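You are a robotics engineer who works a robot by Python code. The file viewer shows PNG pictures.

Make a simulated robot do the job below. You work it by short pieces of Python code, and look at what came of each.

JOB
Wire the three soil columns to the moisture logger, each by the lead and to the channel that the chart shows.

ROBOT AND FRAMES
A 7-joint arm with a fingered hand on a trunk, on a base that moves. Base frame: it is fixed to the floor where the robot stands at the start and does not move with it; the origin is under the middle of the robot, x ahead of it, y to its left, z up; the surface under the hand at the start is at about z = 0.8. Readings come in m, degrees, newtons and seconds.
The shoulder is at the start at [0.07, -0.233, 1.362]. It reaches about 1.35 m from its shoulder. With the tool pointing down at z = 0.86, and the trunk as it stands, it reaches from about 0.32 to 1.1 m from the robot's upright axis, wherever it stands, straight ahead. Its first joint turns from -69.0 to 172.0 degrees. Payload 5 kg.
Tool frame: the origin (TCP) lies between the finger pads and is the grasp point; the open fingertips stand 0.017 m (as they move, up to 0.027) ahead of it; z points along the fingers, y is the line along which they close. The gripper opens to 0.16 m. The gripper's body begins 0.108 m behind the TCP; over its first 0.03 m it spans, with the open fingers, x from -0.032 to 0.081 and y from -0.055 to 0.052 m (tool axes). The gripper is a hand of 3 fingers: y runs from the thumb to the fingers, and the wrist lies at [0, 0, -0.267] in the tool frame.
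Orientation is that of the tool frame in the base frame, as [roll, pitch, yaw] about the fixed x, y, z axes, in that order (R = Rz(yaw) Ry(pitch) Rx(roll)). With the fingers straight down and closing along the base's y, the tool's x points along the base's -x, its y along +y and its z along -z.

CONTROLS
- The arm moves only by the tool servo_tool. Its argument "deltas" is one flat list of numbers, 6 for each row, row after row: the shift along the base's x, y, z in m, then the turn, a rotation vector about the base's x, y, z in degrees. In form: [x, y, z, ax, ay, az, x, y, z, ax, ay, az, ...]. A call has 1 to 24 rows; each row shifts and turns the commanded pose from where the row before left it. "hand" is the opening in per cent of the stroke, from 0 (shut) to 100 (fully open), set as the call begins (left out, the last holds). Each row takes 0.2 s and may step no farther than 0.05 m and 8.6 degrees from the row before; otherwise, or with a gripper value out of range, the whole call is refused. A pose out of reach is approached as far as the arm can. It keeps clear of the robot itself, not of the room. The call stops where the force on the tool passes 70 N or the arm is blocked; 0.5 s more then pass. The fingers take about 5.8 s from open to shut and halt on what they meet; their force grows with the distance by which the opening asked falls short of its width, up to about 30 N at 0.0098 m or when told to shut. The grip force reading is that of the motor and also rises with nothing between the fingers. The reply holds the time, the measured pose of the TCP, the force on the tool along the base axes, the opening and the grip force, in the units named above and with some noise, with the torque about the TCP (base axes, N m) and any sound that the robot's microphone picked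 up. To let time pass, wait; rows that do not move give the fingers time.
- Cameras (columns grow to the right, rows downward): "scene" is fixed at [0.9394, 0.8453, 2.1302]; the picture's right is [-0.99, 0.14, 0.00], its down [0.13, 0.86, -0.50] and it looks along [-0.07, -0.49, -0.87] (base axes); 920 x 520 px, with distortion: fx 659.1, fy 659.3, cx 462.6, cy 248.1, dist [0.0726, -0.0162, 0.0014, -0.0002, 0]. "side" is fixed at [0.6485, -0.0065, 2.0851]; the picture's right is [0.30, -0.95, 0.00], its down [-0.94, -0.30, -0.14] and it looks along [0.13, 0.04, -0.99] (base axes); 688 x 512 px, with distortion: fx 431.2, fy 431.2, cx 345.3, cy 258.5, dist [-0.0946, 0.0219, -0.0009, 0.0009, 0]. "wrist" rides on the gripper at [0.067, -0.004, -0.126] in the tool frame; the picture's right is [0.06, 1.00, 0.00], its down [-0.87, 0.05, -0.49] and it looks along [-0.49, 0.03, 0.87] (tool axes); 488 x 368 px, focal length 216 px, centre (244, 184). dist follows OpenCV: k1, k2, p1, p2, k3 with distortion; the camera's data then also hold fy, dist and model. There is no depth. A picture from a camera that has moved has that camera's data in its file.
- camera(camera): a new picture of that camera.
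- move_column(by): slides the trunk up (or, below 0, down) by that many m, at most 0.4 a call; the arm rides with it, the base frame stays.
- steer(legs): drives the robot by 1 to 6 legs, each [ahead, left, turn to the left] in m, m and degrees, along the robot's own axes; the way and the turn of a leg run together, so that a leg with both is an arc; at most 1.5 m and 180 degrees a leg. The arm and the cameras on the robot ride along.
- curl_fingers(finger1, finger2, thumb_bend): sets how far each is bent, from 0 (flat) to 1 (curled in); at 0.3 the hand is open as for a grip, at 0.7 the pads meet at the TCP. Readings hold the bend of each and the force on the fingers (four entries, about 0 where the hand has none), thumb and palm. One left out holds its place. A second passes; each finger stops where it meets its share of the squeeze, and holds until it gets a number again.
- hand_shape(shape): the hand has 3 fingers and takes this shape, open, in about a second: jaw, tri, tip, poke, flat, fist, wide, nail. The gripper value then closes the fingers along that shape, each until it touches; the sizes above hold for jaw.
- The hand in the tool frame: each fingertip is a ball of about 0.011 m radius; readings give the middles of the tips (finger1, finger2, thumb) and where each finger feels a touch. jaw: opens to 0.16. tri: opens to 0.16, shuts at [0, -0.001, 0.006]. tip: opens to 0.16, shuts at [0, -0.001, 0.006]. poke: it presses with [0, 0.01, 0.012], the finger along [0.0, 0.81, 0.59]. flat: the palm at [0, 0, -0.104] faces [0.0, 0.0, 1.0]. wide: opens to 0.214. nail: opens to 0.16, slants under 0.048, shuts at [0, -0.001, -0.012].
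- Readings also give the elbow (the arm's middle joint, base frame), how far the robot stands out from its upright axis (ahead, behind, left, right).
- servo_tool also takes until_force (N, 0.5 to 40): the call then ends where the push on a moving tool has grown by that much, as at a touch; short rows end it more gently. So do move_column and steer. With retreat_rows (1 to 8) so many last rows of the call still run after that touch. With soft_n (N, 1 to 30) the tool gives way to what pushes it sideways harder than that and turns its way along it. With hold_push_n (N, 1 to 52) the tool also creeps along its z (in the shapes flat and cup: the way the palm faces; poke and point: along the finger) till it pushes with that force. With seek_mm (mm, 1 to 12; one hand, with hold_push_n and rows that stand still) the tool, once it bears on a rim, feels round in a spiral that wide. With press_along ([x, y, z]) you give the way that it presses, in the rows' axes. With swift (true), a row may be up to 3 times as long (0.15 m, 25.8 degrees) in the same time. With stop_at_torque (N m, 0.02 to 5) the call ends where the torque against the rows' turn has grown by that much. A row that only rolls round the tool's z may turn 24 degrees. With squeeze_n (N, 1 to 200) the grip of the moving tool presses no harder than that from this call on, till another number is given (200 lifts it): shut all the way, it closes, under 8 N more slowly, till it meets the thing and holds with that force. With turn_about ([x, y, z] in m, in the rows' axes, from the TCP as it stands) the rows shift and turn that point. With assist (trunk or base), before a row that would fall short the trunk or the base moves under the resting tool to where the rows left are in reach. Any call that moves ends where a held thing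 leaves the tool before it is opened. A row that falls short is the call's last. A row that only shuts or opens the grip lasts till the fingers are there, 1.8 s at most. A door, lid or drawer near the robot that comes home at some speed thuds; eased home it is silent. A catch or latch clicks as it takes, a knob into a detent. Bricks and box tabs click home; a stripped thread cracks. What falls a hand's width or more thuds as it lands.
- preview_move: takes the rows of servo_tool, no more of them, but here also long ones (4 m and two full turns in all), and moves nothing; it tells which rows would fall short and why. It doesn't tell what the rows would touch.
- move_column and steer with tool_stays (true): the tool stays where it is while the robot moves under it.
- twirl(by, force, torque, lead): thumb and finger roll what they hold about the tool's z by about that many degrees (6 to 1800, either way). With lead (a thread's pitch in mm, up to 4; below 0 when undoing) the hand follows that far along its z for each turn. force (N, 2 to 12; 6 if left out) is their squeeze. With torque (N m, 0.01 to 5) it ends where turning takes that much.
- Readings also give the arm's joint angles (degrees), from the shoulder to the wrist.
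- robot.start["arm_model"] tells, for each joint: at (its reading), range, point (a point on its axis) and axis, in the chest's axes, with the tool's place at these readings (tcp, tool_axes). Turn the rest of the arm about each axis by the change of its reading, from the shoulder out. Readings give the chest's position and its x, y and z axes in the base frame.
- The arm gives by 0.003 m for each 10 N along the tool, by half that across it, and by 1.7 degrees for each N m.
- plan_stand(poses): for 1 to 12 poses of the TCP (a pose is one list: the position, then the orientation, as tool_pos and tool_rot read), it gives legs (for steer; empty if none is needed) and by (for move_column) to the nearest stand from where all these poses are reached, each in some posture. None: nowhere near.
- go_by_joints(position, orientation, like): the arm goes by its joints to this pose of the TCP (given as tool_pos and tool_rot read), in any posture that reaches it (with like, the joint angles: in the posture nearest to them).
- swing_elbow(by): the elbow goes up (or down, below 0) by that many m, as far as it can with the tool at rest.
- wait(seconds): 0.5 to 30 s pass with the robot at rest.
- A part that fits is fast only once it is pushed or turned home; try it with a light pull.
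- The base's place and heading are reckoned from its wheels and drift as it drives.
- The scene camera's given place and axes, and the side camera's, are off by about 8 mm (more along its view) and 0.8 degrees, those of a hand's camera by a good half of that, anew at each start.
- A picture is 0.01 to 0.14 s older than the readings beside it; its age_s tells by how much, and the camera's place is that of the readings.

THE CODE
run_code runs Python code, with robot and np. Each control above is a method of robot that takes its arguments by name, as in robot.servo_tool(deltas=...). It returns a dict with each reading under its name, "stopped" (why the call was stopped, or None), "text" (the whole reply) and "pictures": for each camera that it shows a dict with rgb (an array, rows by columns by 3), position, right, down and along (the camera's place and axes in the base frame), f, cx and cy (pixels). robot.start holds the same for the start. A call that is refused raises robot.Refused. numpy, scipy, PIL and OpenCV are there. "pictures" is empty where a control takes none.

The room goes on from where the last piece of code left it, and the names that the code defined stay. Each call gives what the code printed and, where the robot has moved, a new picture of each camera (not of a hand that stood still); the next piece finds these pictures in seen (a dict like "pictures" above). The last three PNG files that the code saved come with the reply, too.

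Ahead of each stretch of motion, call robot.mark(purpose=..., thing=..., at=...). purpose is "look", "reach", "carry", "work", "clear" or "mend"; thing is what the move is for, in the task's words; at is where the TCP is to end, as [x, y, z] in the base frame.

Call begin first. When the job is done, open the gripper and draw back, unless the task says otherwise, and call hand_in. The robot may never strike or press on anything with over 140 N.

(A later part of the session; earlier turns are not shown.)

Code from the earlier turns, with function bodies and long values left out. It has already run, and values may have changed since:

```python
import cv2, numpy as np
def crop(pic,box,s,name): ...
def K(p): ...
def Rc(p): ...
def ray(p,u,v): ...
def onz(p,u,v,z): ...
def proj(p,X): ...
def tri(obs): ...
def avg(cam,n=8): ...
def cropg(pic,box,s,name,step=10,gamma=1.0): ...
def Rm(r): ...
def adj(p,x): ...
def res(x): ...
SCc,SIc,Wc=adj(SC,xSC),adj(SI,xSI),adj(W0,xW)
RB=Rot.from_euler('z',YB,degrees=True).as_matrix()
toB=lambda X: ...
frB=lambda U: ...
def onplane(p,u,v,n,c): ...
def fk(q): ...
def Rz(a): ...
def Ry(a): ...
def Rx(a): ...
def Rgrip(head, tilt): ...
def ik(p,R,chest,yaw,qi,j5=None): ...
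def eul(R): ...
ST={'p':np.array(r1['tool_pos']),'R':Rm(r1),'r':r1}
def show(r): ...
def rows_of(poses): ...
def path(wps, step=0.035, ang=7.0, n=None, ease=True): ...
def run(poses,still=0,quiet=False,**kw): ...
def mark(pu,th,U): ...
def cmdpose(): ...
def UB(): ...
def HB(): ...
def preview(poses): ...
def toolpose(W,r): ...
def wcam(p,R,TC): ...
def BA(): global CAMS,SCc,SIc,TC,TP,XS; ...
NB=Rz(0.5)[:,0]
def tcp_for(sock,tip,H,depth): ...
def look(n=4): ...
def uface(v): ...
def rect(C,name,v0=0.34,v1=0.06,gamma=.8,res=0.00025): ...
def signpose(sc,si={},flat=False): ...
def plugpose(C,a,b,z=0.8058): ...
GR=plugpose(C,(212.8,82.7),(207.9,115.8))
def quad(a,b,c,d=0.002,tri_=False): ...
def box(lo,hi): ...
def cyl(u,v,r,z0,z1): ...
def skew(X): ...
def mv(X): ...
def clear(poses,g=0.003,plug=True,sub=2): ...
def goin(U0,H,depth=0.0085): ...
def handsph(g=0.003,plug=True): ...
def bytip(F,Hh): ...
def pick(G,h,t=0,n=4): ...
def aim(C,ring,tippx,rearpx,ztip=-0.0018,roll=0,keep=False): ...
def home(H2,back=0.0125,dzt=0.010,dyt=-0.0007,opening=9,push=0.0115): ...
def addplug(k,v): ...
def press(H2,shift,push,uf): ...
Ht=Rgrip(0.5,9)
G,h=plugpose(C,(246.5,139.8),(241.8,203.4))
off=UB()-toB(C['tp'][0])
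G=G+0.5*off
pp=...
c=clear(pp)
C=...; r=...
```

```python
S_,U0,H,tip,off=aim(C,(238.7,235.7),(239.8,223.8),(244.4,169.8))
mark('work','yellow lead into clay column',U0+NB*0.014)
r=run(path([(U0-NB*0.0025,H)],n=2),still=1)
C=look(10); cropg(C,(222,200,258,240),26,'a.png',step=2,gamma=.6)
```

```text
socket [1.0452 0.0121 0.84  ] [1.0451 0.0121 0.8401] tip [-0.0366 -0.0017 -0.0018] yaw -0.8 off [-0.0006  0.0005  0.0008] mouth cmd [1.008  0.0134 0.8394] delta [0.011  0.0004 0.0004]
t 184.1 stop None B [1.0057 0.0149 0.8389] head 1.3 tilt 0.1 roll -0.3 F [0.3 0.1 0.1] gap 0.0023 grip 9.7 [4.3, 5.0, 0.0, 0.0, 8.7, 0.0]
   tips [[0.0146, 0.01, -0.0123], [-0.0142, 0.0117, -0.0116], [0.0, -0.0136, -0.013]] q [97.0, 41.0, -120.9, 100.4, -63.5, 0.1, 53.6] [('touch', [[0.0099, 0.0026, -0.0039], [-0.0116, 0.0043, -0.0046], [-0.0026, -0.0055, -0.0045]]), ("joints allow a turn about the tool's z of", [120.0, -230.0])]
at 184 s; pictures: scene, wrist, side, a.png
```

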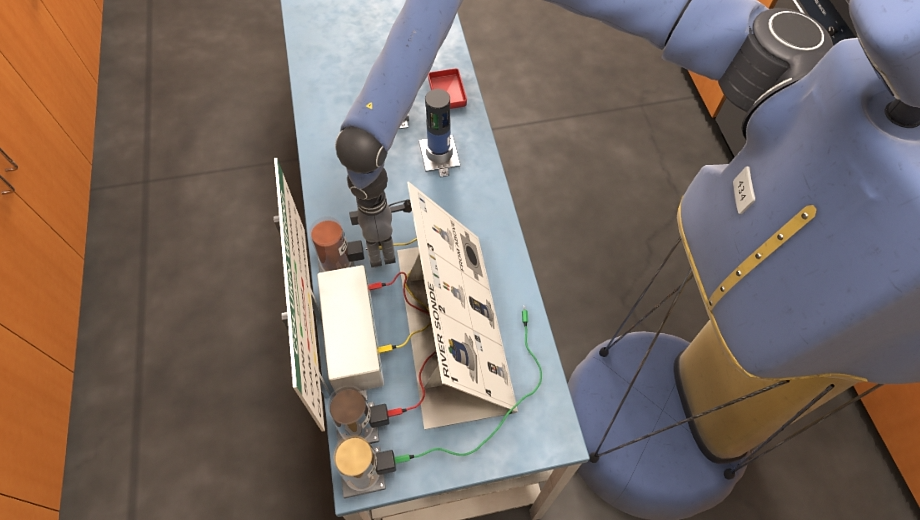

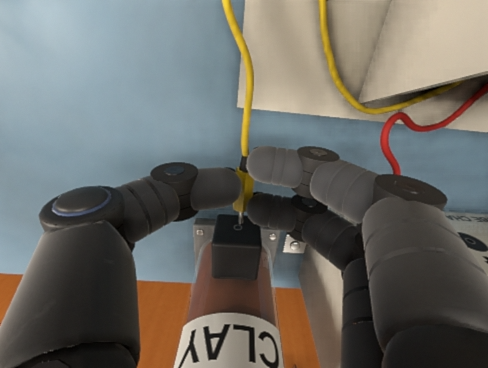

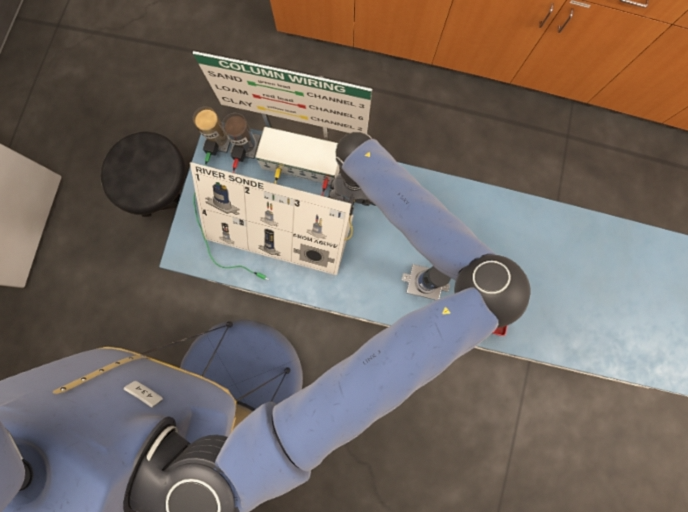

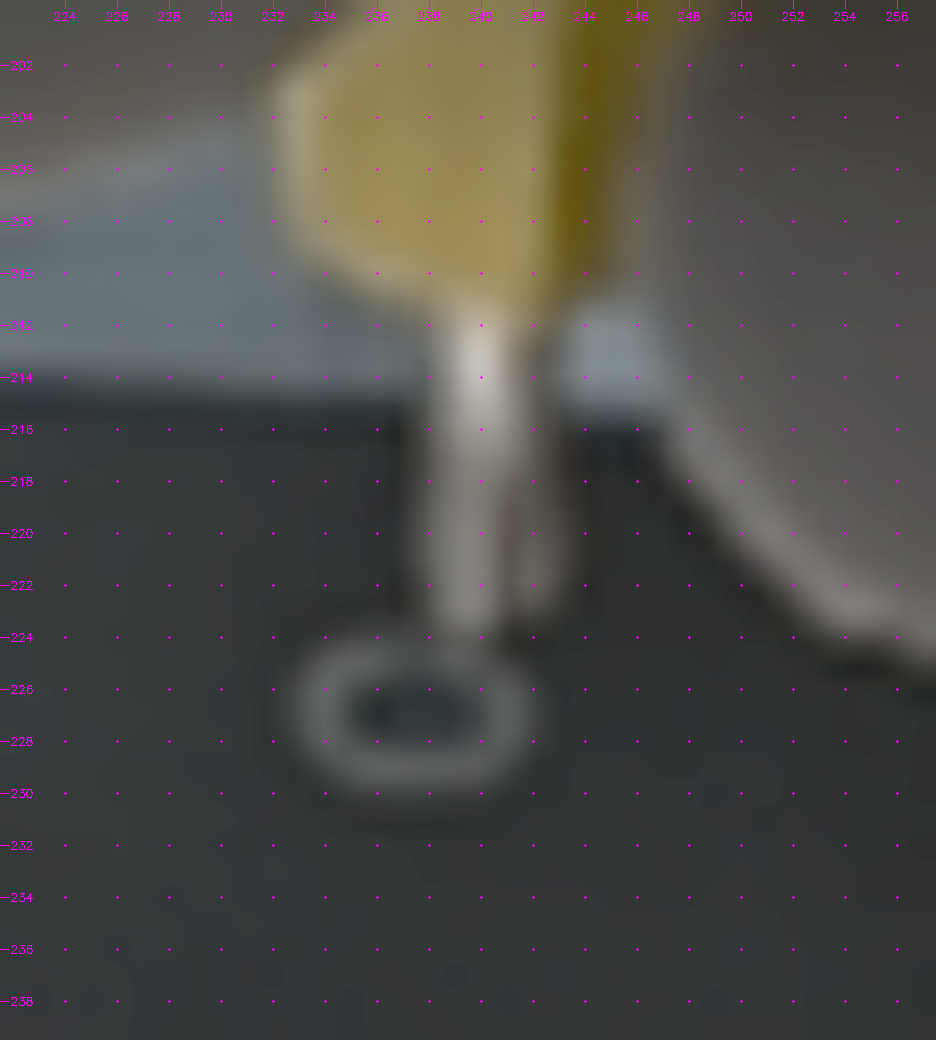

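```python
S_,U1,H,tip,off=aim(C,(237.5,226.8),(239.8,223.8),(244.4,169.8),keep=True)
U0=np.r_[(U0[0]+U1[0])/2,U1[1],(U0[2]+U1[2]+0.8386)/3]
r=run([(frB(U0-NB*0.0015),RB@H)],still=1)
C=look(10); cropg(C,(222,200,258,240),20,'a.png',step=2,gamma=.6)
```

```text
socket [1.0461 0.0121 0.84  ] [1.0451 0.0121 0.8412] tip [-0.0366 -0.0017 -0.0018] yaw -0.8 off [-0.0004 -0.0011  0.0003] mouth cmd [1.0086 0.0119 0.8391] delta [ 0.0031 -0.0014 -0.0003]
t 184.8 stop None B [1.007  0.0122 0.8395] head 1.3 tilt 0.2 roll -0.3 F [-0.1  0.4 -0.5] gap 0.0023 grip 9.8 [4.2, 5.0, 0.0, 0.1, 8.7, 0.1]
   tips [[0.0146, 0.01, -0.0123], [-0.0142, 0.0117, -0.0116], [0.0, -0.0136, -0.013]] q [96.9, 41.0, -120.9, 100.1, -63.5, 0.2, 53.3] [('touch', [[0.01, 0.0042, -0.0032], [-0.0126, 0.004, -0.0053], [-0.003, -0.0057, -0.0052]]), ("joints allow a turn about the tool's z of", [120.0, -230.0])]
at 185 s; pictures: scene, wrist, side, a.png
```

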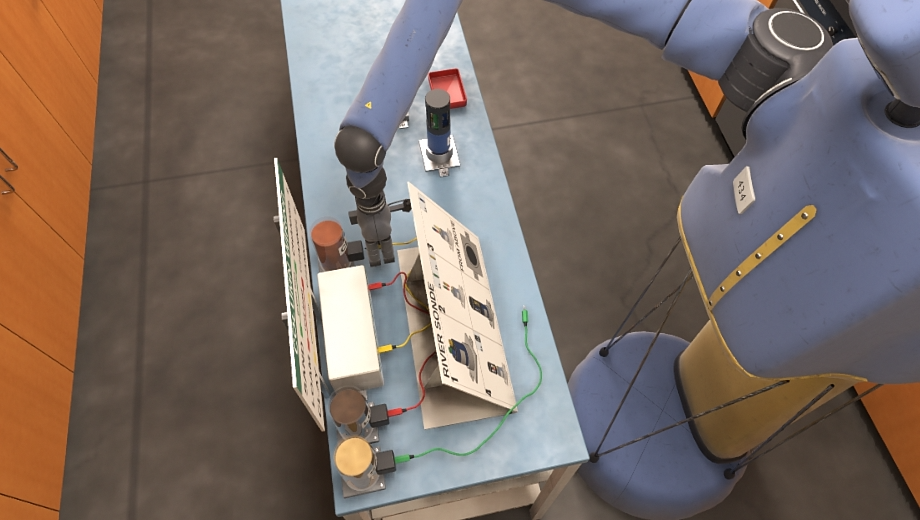

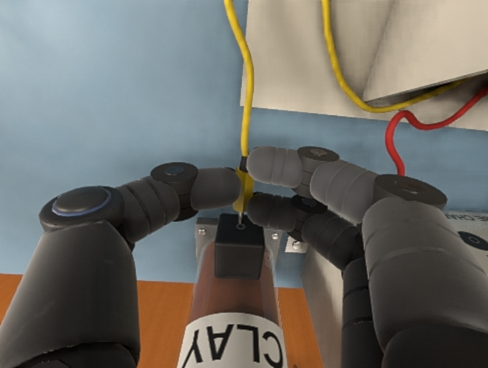

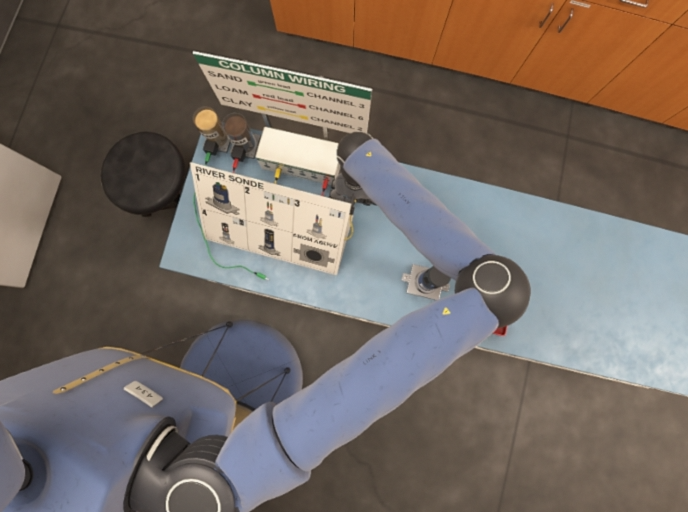

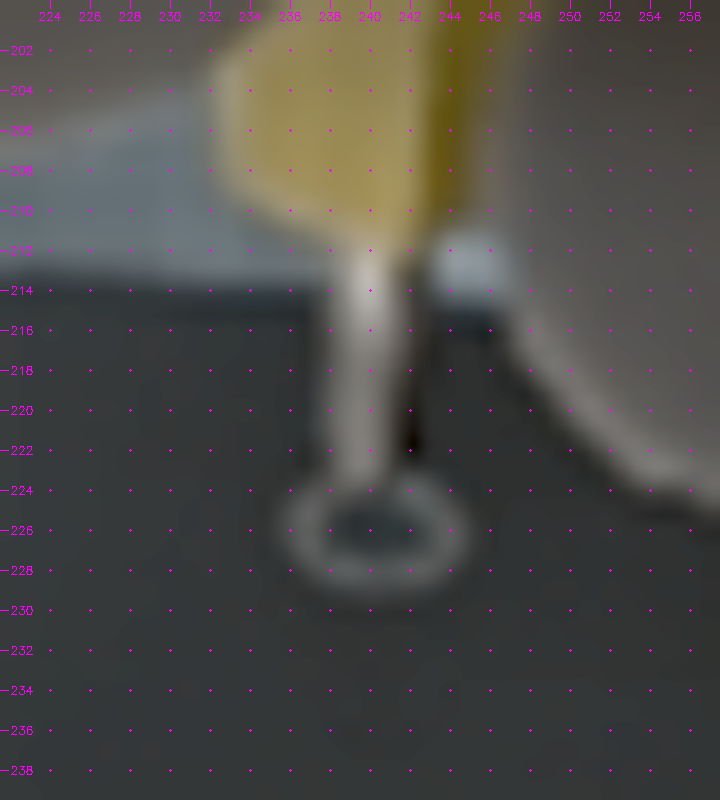

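```python
U0=U0+[0,0.0004,0]
r=run([(frB(U0+NB*d),RB@H) for d in(0,0.002,0.004,0.006,0.008,0.0095,0.011)],until_force=7)
C=look(); cropg(C,(210,150,275,250),10,'a.png',step=5,gamma=.55)
```

```text
t 186.6 stop stopped in row 6: the force on the tool changed by as much as was asked; the commanded pose now lies on the row's line, as far along as the tool got B [1.0122 0.0135 0.8394] head 1.3 tilt 0.2 roll -0.3 F [-2.1  0.  -0.7] gap 0.0022 grip 9.9 [6.2, 4.5, 0.1, 0.0, 9.1, 0.0]
   tips [[0.0153, 0.01, -0.0111], [-0.0142, 0.0117, -0.0116], [0.0, -0.0136, -0.013]] q [96.7, 40.6, -120.6, 99.3, -63.7, 0.5, 53.0] [('touch', [[0.0098, 0.0025, -0.0029], [-0.012, 0.0037, -0.0052], [-0.0023, -0.006, -0.005]]), ("joints allow a turn about the tool's z of", [120.0, -230.0]), ('stopped in row 6', "the force on the tool changed by as much as was asked; the commanded pose now lies on the row's line, as far along as the tool got")]
at 187 s; pictures: scene, wrist, side, a.png
```

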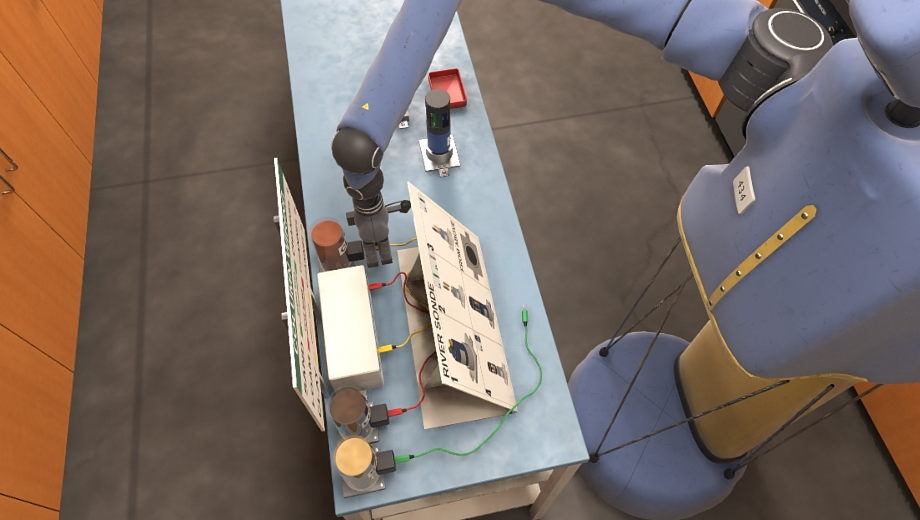

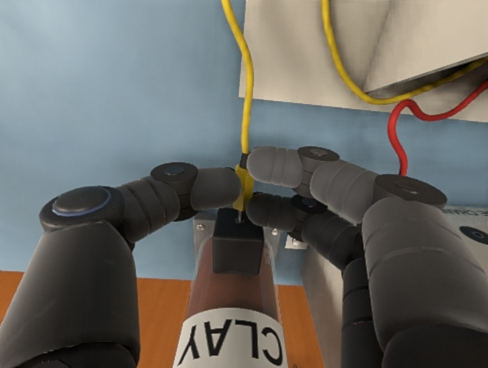

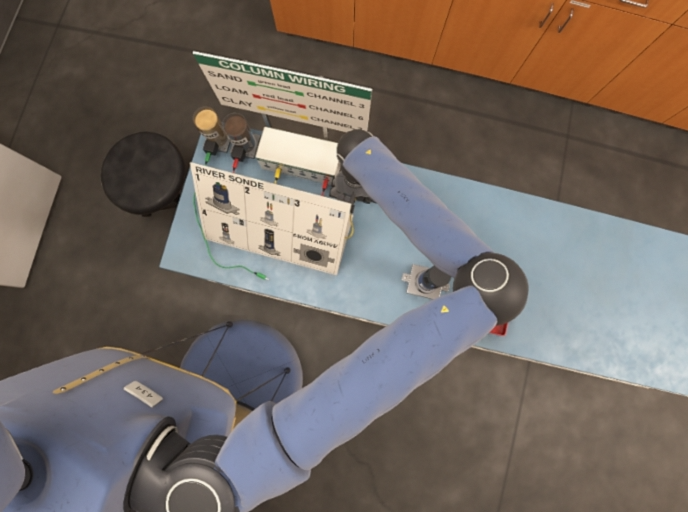

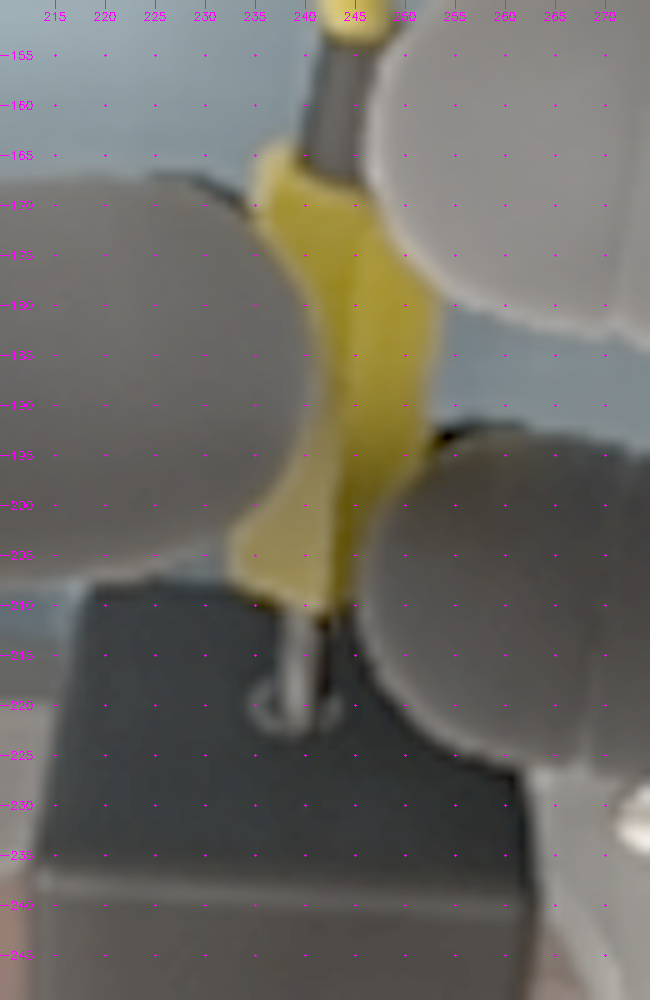

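```python
ST['R']=RB@H; ST['p']=cmdpose(); print(UB())
U0=UB()+[-0.0005,-0.0002,-0.0022]
r=run([(frB(UB()+[-0.002,0,-0.0005]),RB@H)]+[(frB(U0+NB*d),RB@H) for d in(-0.0015,0.0,0.002,0.004,0.006,0.008,0.009)],until_force=7)
C=look(); cropg(C,(210,150,275,250),10,'a.png',step=5,gamma=.55)
```

```text
[1.01288304 0.01219265 0.8391    ]
t 188.5 stop None B [1.019  0.0121 0.8383] head 1.4 tilt 0.2 roll -0.3 F [-4.5  1.9 -1.1] gap 0.0028 grip 10.0 [8.3, 5.7, 0.0, 0.0, 8.5, 0.1]
   tips [[0.0151, 0.0098, -0.0121], [-0.0142, 0.0117, -0.0116], [0.0, -0.0136, -0.013]] q [96.4, 40.2, -120.4, 98.0, -63.7, 0.9, 52.1] [('touch', [[0.0092, 0.0025, -0.0025], [-0.013, 0.0048, -0.006], [-0.0011, -0.0057, -0.0049]]), ("joints allow a turn about the tool's z of", [120.0, -230.0])]
at 188 s; pictures: scene, wrist, side, a.png
```

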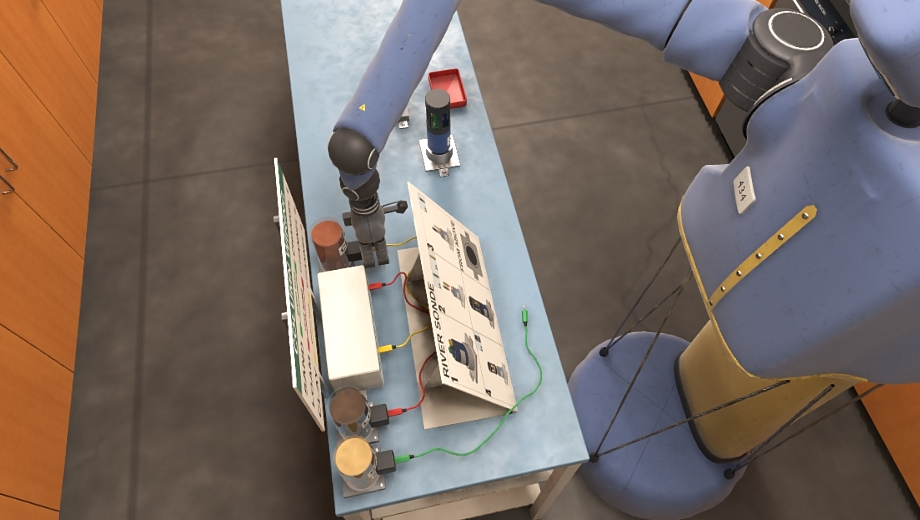

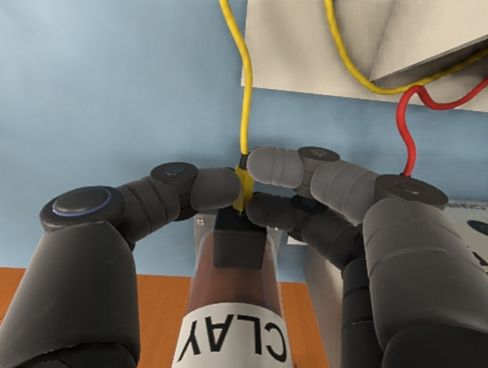

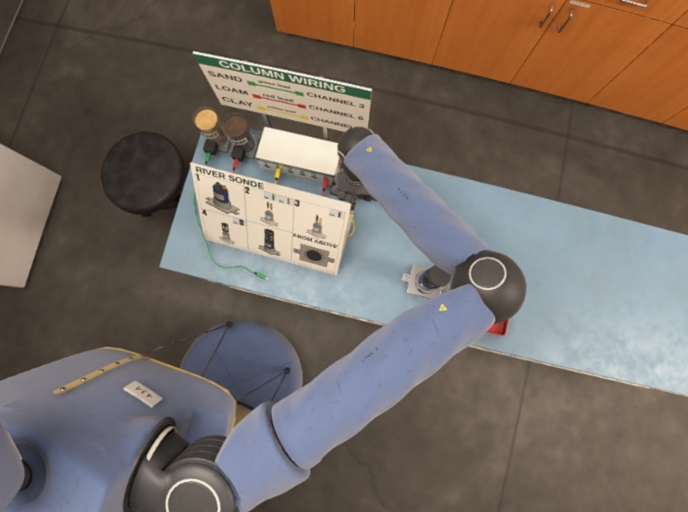

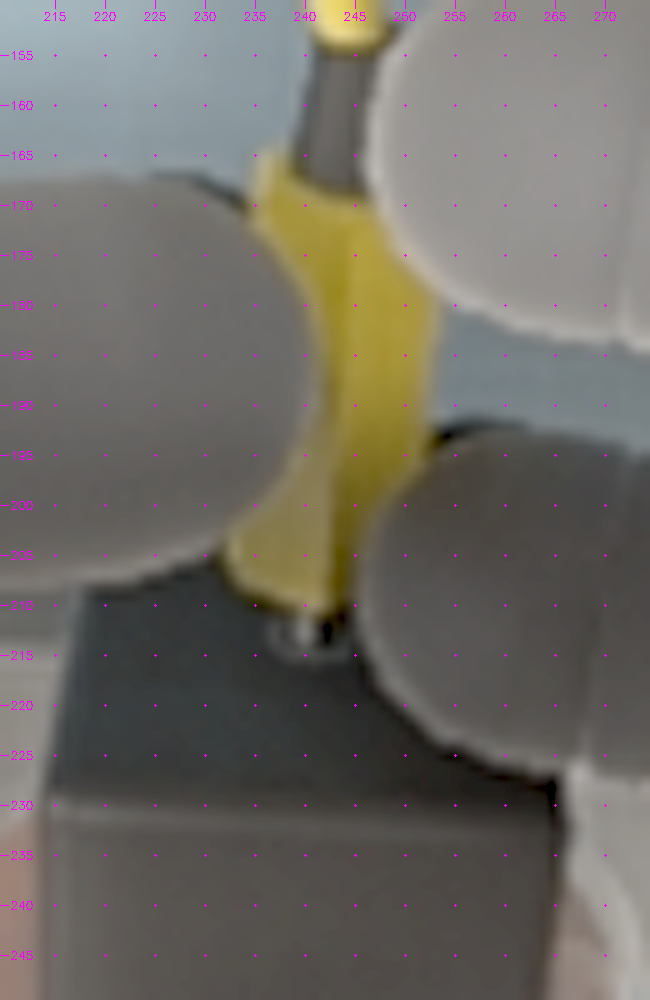

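```python
def home(H2,back=0.0125,dzt=0.010,dyt=-0.0007,opening=9,push=0.0135,uf=24):
    U=UB()
    run([],still=1,hand=opening,quiet=True)
    run(path([(U-NB*back+H2@[0,dyt,dzt],H2)],n=2),quiet=True)
    r=run([],still=2,hand=0,squeeze_n=10)
    C=look(2); cropg(C,(210,150,275,250),8,'a.png',step=5,gamma=.55)
    return press(H2,(0,-0.0004,0),push,uf)
r=home(Rgrip(1.1,0),back=0.016,dzt=0.0086,dyt=-0.0005,push=0.0135)
```

```text
t 192.6 stop None B [1.0056 0.0111 0.8288] head 1.3 tilt 0.2 roll -0.3 F [-0.3 -0.4  0.4] gap 0.0054 grip 5.8 [0.0, 3.1, 0.0, 0.0, 3.7, 0.0]
   tips [[0.0148, 0.009, -0.0123], [-0.0145, 0.0152, -0.012], [-0.0003, -0.0149, -0.0132]] q [95.8, 41.1, -120.4, 99.7, -63.4, -0.5, 52.9] [('mean force', [-0.25, 0.02, 0.08]), ('touch', [None, [-0.0152, 0.0063, -0.0129], [-0.0052, -0.0073, -0.0129]]), ("joints allow a turn about the tool's z of", [120.0, -230.0])]
t 194.3 stop None B [1.0128 0.0106 0.8288] head 1.4 tilt 0.1 roll -0.3 F [-14.6  -1.1   2. ] gap 0.0039 grip 10.2 [0.0, 6.6, 0.0, 0.0, 12.1, 0.0]
   tips [[0.0154, 0.0071, -0.0134], [-0.0145, 0.0156, -0.0106], [0.0003, -0.0149, -0.0139]] q [95.5, 40.5, -120.2, 98.3, -63.4, -0.1, 52.1] [('touch', [None, [-0.0152, 0.007, -0.0129], [-0.0034, -0.006, -0.0121]]), ("joints allow a turn about the tool's z of", [120.0, -230.0]), ('heard', 'snap')]
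t 195.6 stop None B [1.0123 0.0113 0.8285] head 1.3 tilt 0.2 roll -0.3 F [ 2.1 -0.5 -0.4] gap 0.0039 grip 10.2 [0.1, 6.0, 0.0, 0.0, 8.6, 0.0]
   tips [[0.0154, 0.0071, -0.0134], [-0.0145, 0.0156, -0.0106], [0.0003, -0.0149, -0.0139]] q [95.6, 40.8, -120.0, 98.8, -63.6, -0.2, 52.4] [('mean force', [0.76, -1.05, 0.1]), ('touch', [None, [-0.0142, 0.007, -0.0136], [-0.0045, -0.0061, -0.0136]]), ("joints allow a turn about the tool's z of", [120.0, -230.0])]
at 196 s; pictures: scene, wrist, side, a.png, b.png
```

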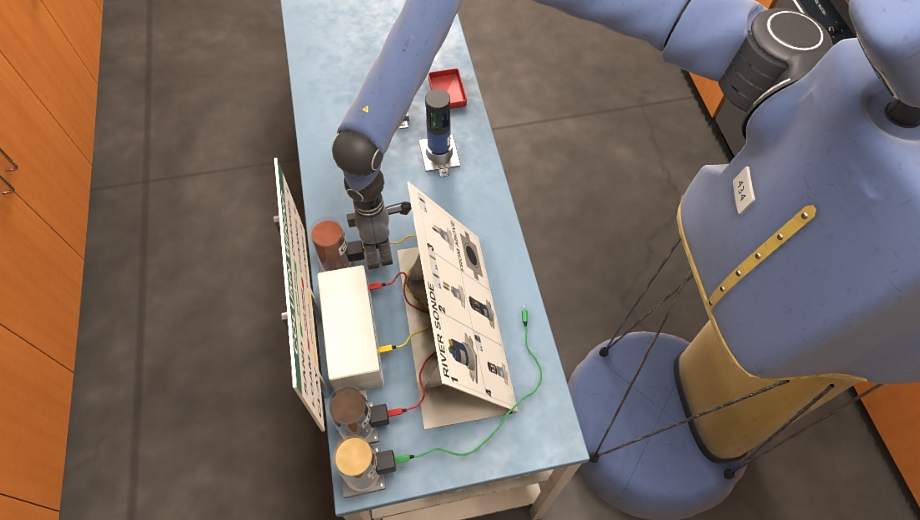

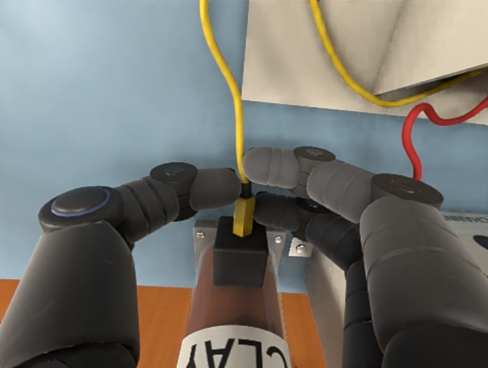

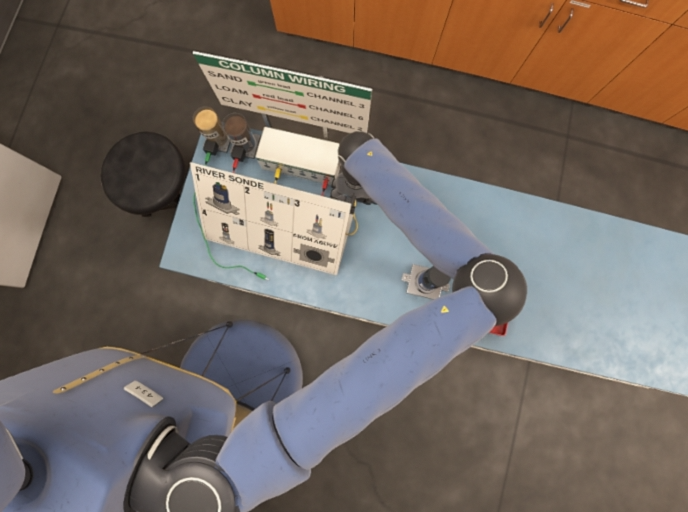

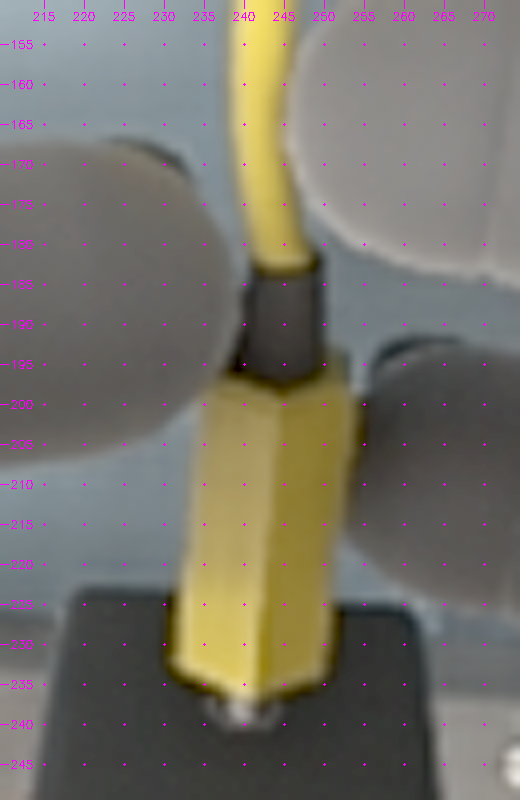

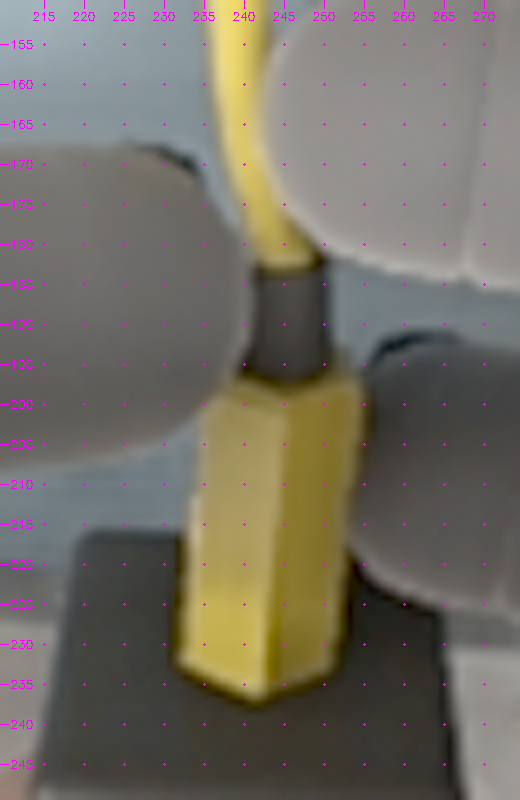

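```python
r=run([(frB(UB()-NB*0.0006),ST['R'])],still=3)
addplug('clayplug',0.012)
for z in(0.7,0.8,0.9): print('other table',z,onz(SIc,60,176,z).round(2),onz(SIc,24,287,z).round(2))
for z in(0.45,0.6): print('stool',onz(SIc,143,173,z).round(2),onz(SIc,143,214,z).round(2))
print(GR)
for base in((0.22,0.66),(0.22,0.71),(0.15,0.62),(0.15,0.66),(0.10,0.60),(0.10,0.64)):
    print(base)
    for U,h in(((GR[0][0],GR[0][1],.80),-101),((1.015,0.22,.83),0),((0.99,0.50,.87),0)):
        q,e,Pj=ik(frB(U),RB@Rgrip(h,0),np.r_[base,1.36],0.2,np.array([90,40,-115,110,-66,-5,100.]),-66); print('  ',q.round(0),round(e,2),toB(Pj[3]).round(2))
```

```text
t 196.5 stop None B [1.0122 0.011  0.8282] head 1.3 tilt 0.2 roll -0.3 F [3.8 0.4 0.4] gap 0.0039 grip 10.5 [0.1, 6.3, 0.1, 0.0, 7.8, 0.1]
   tips [[0.0154, 0.0071, -0.0134], [-0.0145, 0.0156, -0.0106], [0.0003, -0.0149, -0.0139]] q [95.5, 40.8, -120.1, 98.8, -63.6, -0.2, 52.3] [('mean force', [3.2, 0.09, 0.02]), ('touch', [None, [-0.0146, 0.0074, -0.0118], [-0.0047, -0.0054, -0.0132]]), ("joints allow a turn about the tool's z of", [120.0, -230.0])]
other table 0.7 [0.82 1.09 0.7 ] [0.42 1.06 0.7 ]
other table 0.8 [0.8  1.01 0.8 ] [0.43 0.98 0.8 ]
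other table 0.9 [0.79 0.93 0.9 ] [0.45 0.9  0.9 ]
stool [0.96 0.95 0.45] [0.8  0.88 0.45]
stool [0.93 0.86 0.6 ] [0.79 0.8  0.6 ]
(array([0.71712791, 0.23130258, 0.8058    ]), np.float64(-100.92832571788904))
(0.22, 0.66)
   [  86.   68. -117.  128.  -66.  -19.  154.] 0.0 [ 0.52 -0.11  1.33]
   [  92.   47. -116.   91.  -66.    1.   41.] 0.0 [0.69 0.   1.36]
   [  96.   28. -116.  101.  -66.    1.   69.] 0.0 [0.81 0.15 1.4 ]
(0.22, 0.71)
   [  85.   73. -115.  125.  -66.  -17.  146.] 0.0 [ 0.48 -0.07  1.33]
   [  92.   50. -116.   89.  -66.    2.   36.] 0.0 [0.67 0.03 1.36]
   [  96.   32. -117.  102.  -66.    1.   65.] 0.0 [0.79 0.17 1.4 ]
(0.15, 0.62)
   [  87.   60. -116.  121.  -66.  -15.  156.] 0.0 [ 0.52 -0.11  1.33]
   [  91.   39. -114.   81.  -67.    5.   39.] 0.0 [0.67 0.02 1.36]
   [  95.   21. -116.   88.  -66.    6.   64.] 0.0 [0.76 0.18 1.4 ]
(0.15, 0.66)
   [  87.   64. -115.  120.  -66.  -14.  151.] 0.0 [ 0.49 -0.09  1.33]
   [  91.   42. -116.   80.  -66.    6.   36.] 0.0 [0.66 0.05 1.36]
   [  96.   24. -116.   90.  -66.    5.   62.] 0.0 [0.75 0.19 1.4 ]
(0.1, 0.6)
   [  88.   55. -115.  116.  -66.  -12.  156.] 0.0 [ 0.51 -0.1   1.34]
   [  91.   34. -116.   72.  -66.    9.   36.] 0.0 [0.66 0.05 1.35]
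   [  95.   16. -116.   79.  -66.    9.   60.] 0.0 [0.73 0.2  1.39]
(0.1, 0.64)
   [  87.   59. -114.  115.  -66.  -12.  151.] 0.0 [ 0.48 -0.08  1.34]
   [  90.   36. -115.   70.  -67.    9.   33.] 0.0 [0.65 0.07 1.35]
   [  95.   20. -117.   81.  -66.    9.   58.] 0.0 [0.72 0.21 1.39]
at 197 s; pictures: scene, wrist, side
```

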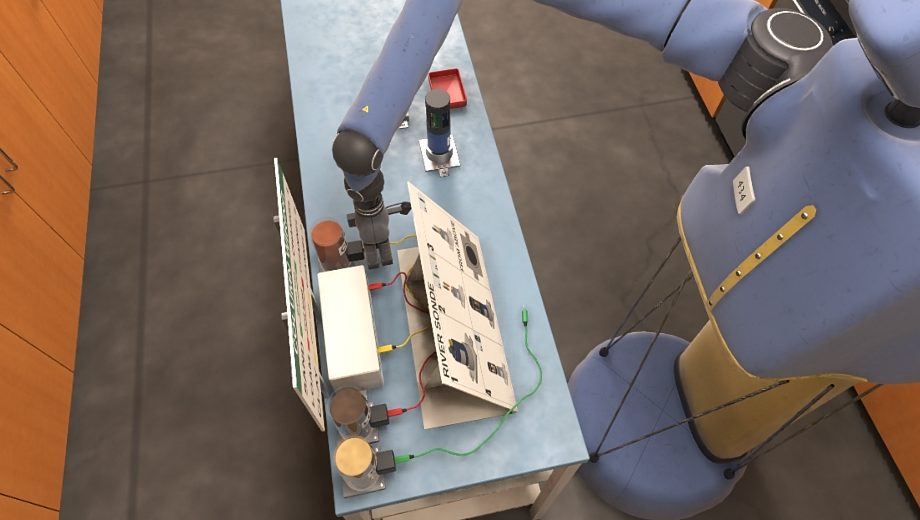

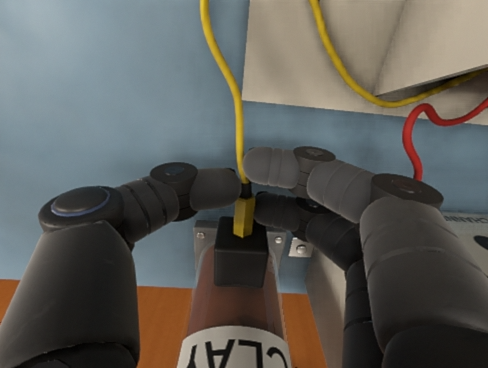

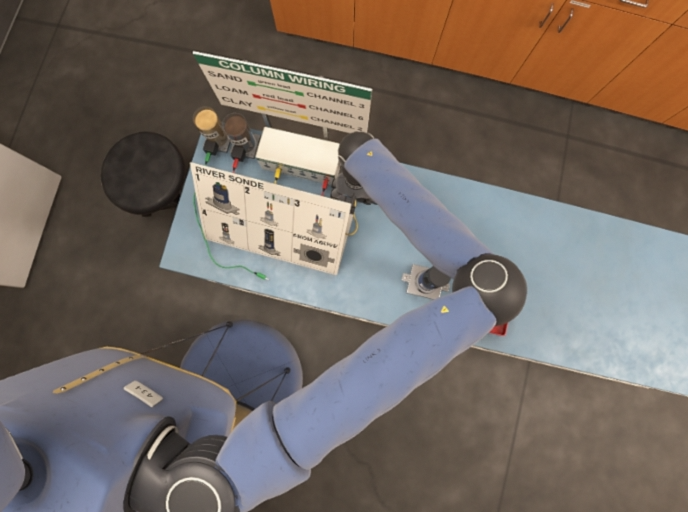

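```python
Hg=Rgrip(-101,0)
pp=path([(UB()+[-0.004,0,0.028],Rgrip(1,2)),((1.0,-0.04,0.88),Rgrip(-5,3)),((0.95,-0.105,0.90),Rgrip(-25,0)),((0.85,-0.115,0.915),Rgrip(-62,0)),((0.785,-0.11,0.92),Rgrip(-88,0)),((0.76,-0.075,0.92),Hg)],step=0.03,ang=7)
c=clear(pp,g=0.02,plug=False); print(len(pp),c,preview(pp))
dr=[(pp[-1][0]+np.array([-0.081,0.295,0])*s,pp[-1][1]) for s in np.linspace(0,1,14)]
c2=clear(pp+dr,g=0.02,plug=False); print(c2)
if min(c2['sign'][0],c2['sonde'][0])>0.012:
    mark('clear','yellow lead',(1.008,0.011,0.86))
    run([],still=1,hand=11,quiet=True)
    mark('reach','green lead',(GR[0][0],GR[0][1],0.80))
    r=run(pp,hand=13.5)
    if not r['stopped']:
        r=robot.steer(legs=[[-0.08,0.295,0]]); ST['r']=r; show(r); print(r['robot x, y, heading'])
        ST['R']=Rm(r); ST['p']=cmdpose()
        C=look(); cropg(C,(200,70,320,200),8,'a.png',step=5,gamma=1)
```

```text
18 {'sign': (0.0194, 1, [0.071, -0.004, -0.137]), 'gusset': (0.0417, 0, [0.015, 0.054, -0.037]), 'logger': (0.0064, 0, [-0.015, 0.064, -0.055]), 'columns': (0.0104, 0, [-0.015, 0.02, -0.012]), 'ch6': (0.0348, 0, [-0.015, 0.049, -0.028]), 'clayplug': (0.0034, 0, [-0.015, 0.02, -0.012])} every row is in reach
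{'sign': (0.0194, 1, [0.071, -0.004, -0.137]), 'gusset': (0.0417, 0, [0.015, 0.054, -0.037]), 'logger': (0.0064, 0, [-0.015, 0.064, -0.055]), 'columns': (0.0104, 0, [-0.015, 0.02, -0.012]), 'ch6': (0.0348, 0, [-0.015, 0.049, -0.028]), 'clayplug': (0.0034, 0, [-0.015, 0.02, -0.012])}
Traceback (most recent call last):
  File "code80", line 7, in <module>
    if min(c2['sign'][0],c2['sonde'][0])>0.012:
                         ~~^^^^^^^^^
KeyError: 'sonde'
at 197 s; pictures: scene, wrist, side
```

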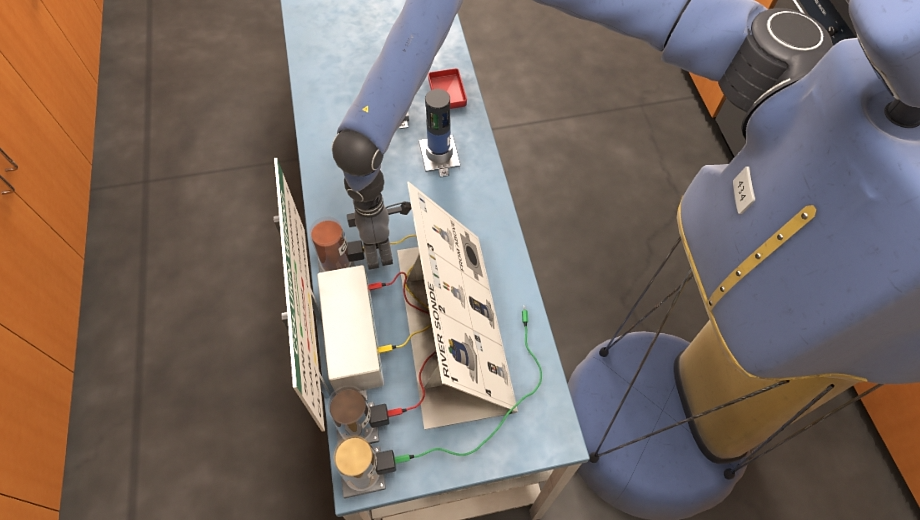

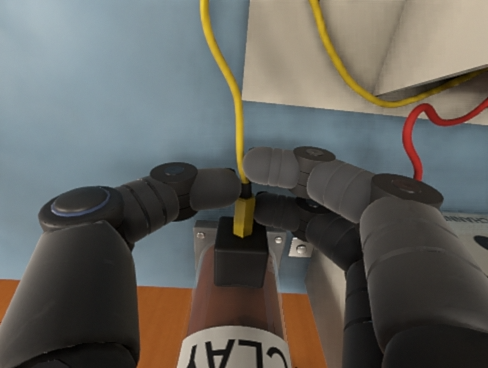

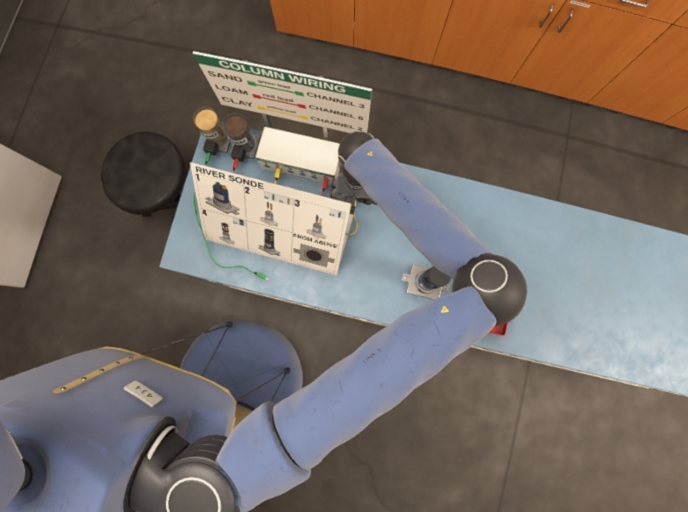

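```python
mark('clear','yellow lead',(1.008,0.011,0.86))
run([],still=1,hand=11,quiet=True)
mark('reach','green lead',(GR[0][0],GR[0][1],0.80))
r=run(pp,hand=13.5)
if not r['stopped']:
    r=robot.steer(legs=[[-0.08,0.295,0]]); ST['r']=r; show(r); print(r['robot x, y, heading'])
    ST['R']=Rm(r); ST['p']=cmdpose()
    C=look(); cropg(C,(220,80,310,180),10,'a.png',step=5,gamma=1)
```

```text
t 201.5 stop None B [ 0.7586 -0.0758  0.9217] head -101.1 tilt 0.1 roll -0.4 F [ 0.2 -0.1 -0.5] gap 0.0207 grip 0.0 [0.0, 0.0, 0.0, 0.1, 0.0, 0.0]
   tips [[0.0153, 0.0208, -0.0113], [-0.0152, 0.02, -0.0118], [-0.0001, -0.0226, -0.0135]] q [102.5, 67.7, -117.3, 132.6, -75.3, -6.9, 160.6] [("joints allow a turn about the tool's z of", [10.0, -330.0])]
t 203.7 stop None B [0.6976 0.2266 0.9208] head -100.9 tilt 0.5 roll -0.6 F [ 0.6 -0.2  0.4] gap 0.0207 grip 0.1 [0.1, 0.1, 0.0, 0.1, 0.0, 0.0]
   tips [[0.0153, 0.0208, -0.0113], [-0.0152, 0.02, -0.0118], [-0.0001, -0.0226, -0.0135]] q [102.5, 67.9, -117.3, 132.3, -75.2, -6.6, 160.0] []
[0.1635, 0.655, 0.0]
at 204 s; pictures: scene, wrist, side, a.png
```

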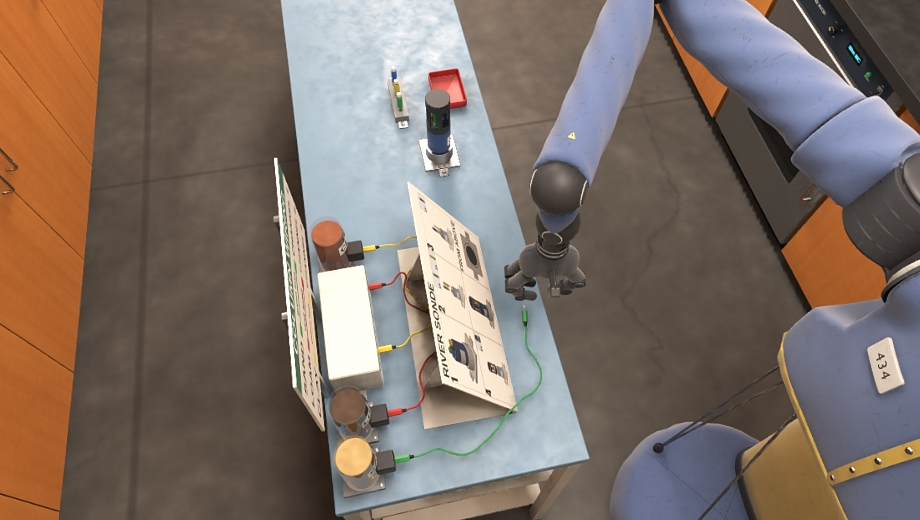

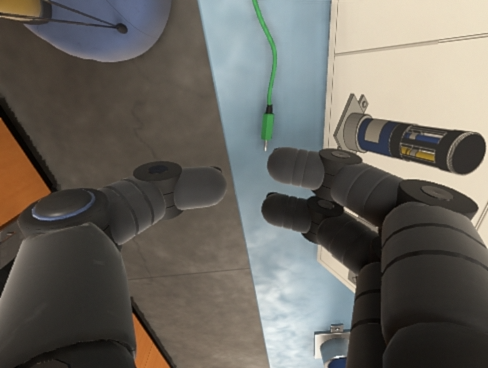

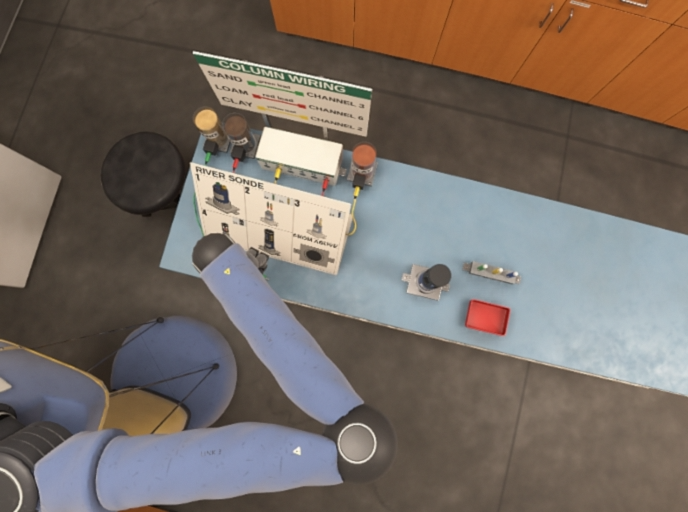

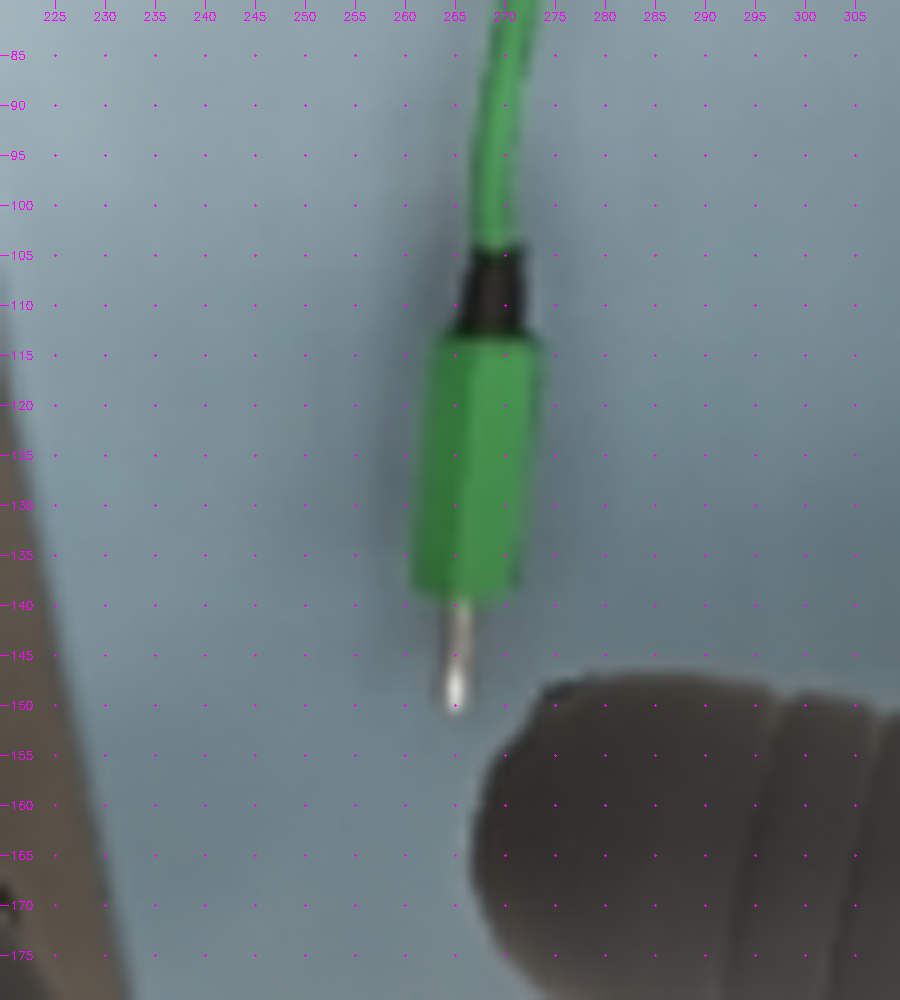

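```python
G,h=plugpose(C,(269,104.3),(264.8,150.6)); print(G,h,GR)
print('sign corner',toB(onz(C,317,259.5,.803)).round(4),mv([[0.823,.005,.8046]]))
print('sign edge',toB(onz(C,327.5,50,.803)).round(4),toB(onz(C,324,130,.803)).round(4))
pp=path([((G[0],G[1],0.826),Rgrip(h,0))],step=0.025)
print(clear(pp+[(frB((G[0],G[1],0.799)),RB@Rgrip(h,0))],g=0.022,plug=False),preview(pp+[(frB((G[0],G[1],0.799)),RB@Rgrip(h,0))]))
cropg(C,(290,30,360,290),4,'a.png')
```

```text
boot [0.7254 0.2504 0.8058] tip [0.7168 0.2002 0.8058] len 0.0510 head -99.7
[0.722512  0.2336785 0.8058   ] -99.65729284868289 (array([0.71712791, 0.23130258, 0.8058    ]), np.float64(-100.92832571788904))
sign corner [0.7833 0.0091 0.803 ] [[0.77745905 0.00731863 0.8046    ]]
sign edge [0.7839 0.2916 0.803 ] [0.7843 0.2149 0.803 ]
{'sign': (0.0011, 5, [0.015, 0.065, -0.055])} every row is in reach
at 204 s; pictures: scene, wrist, side, a.png
```

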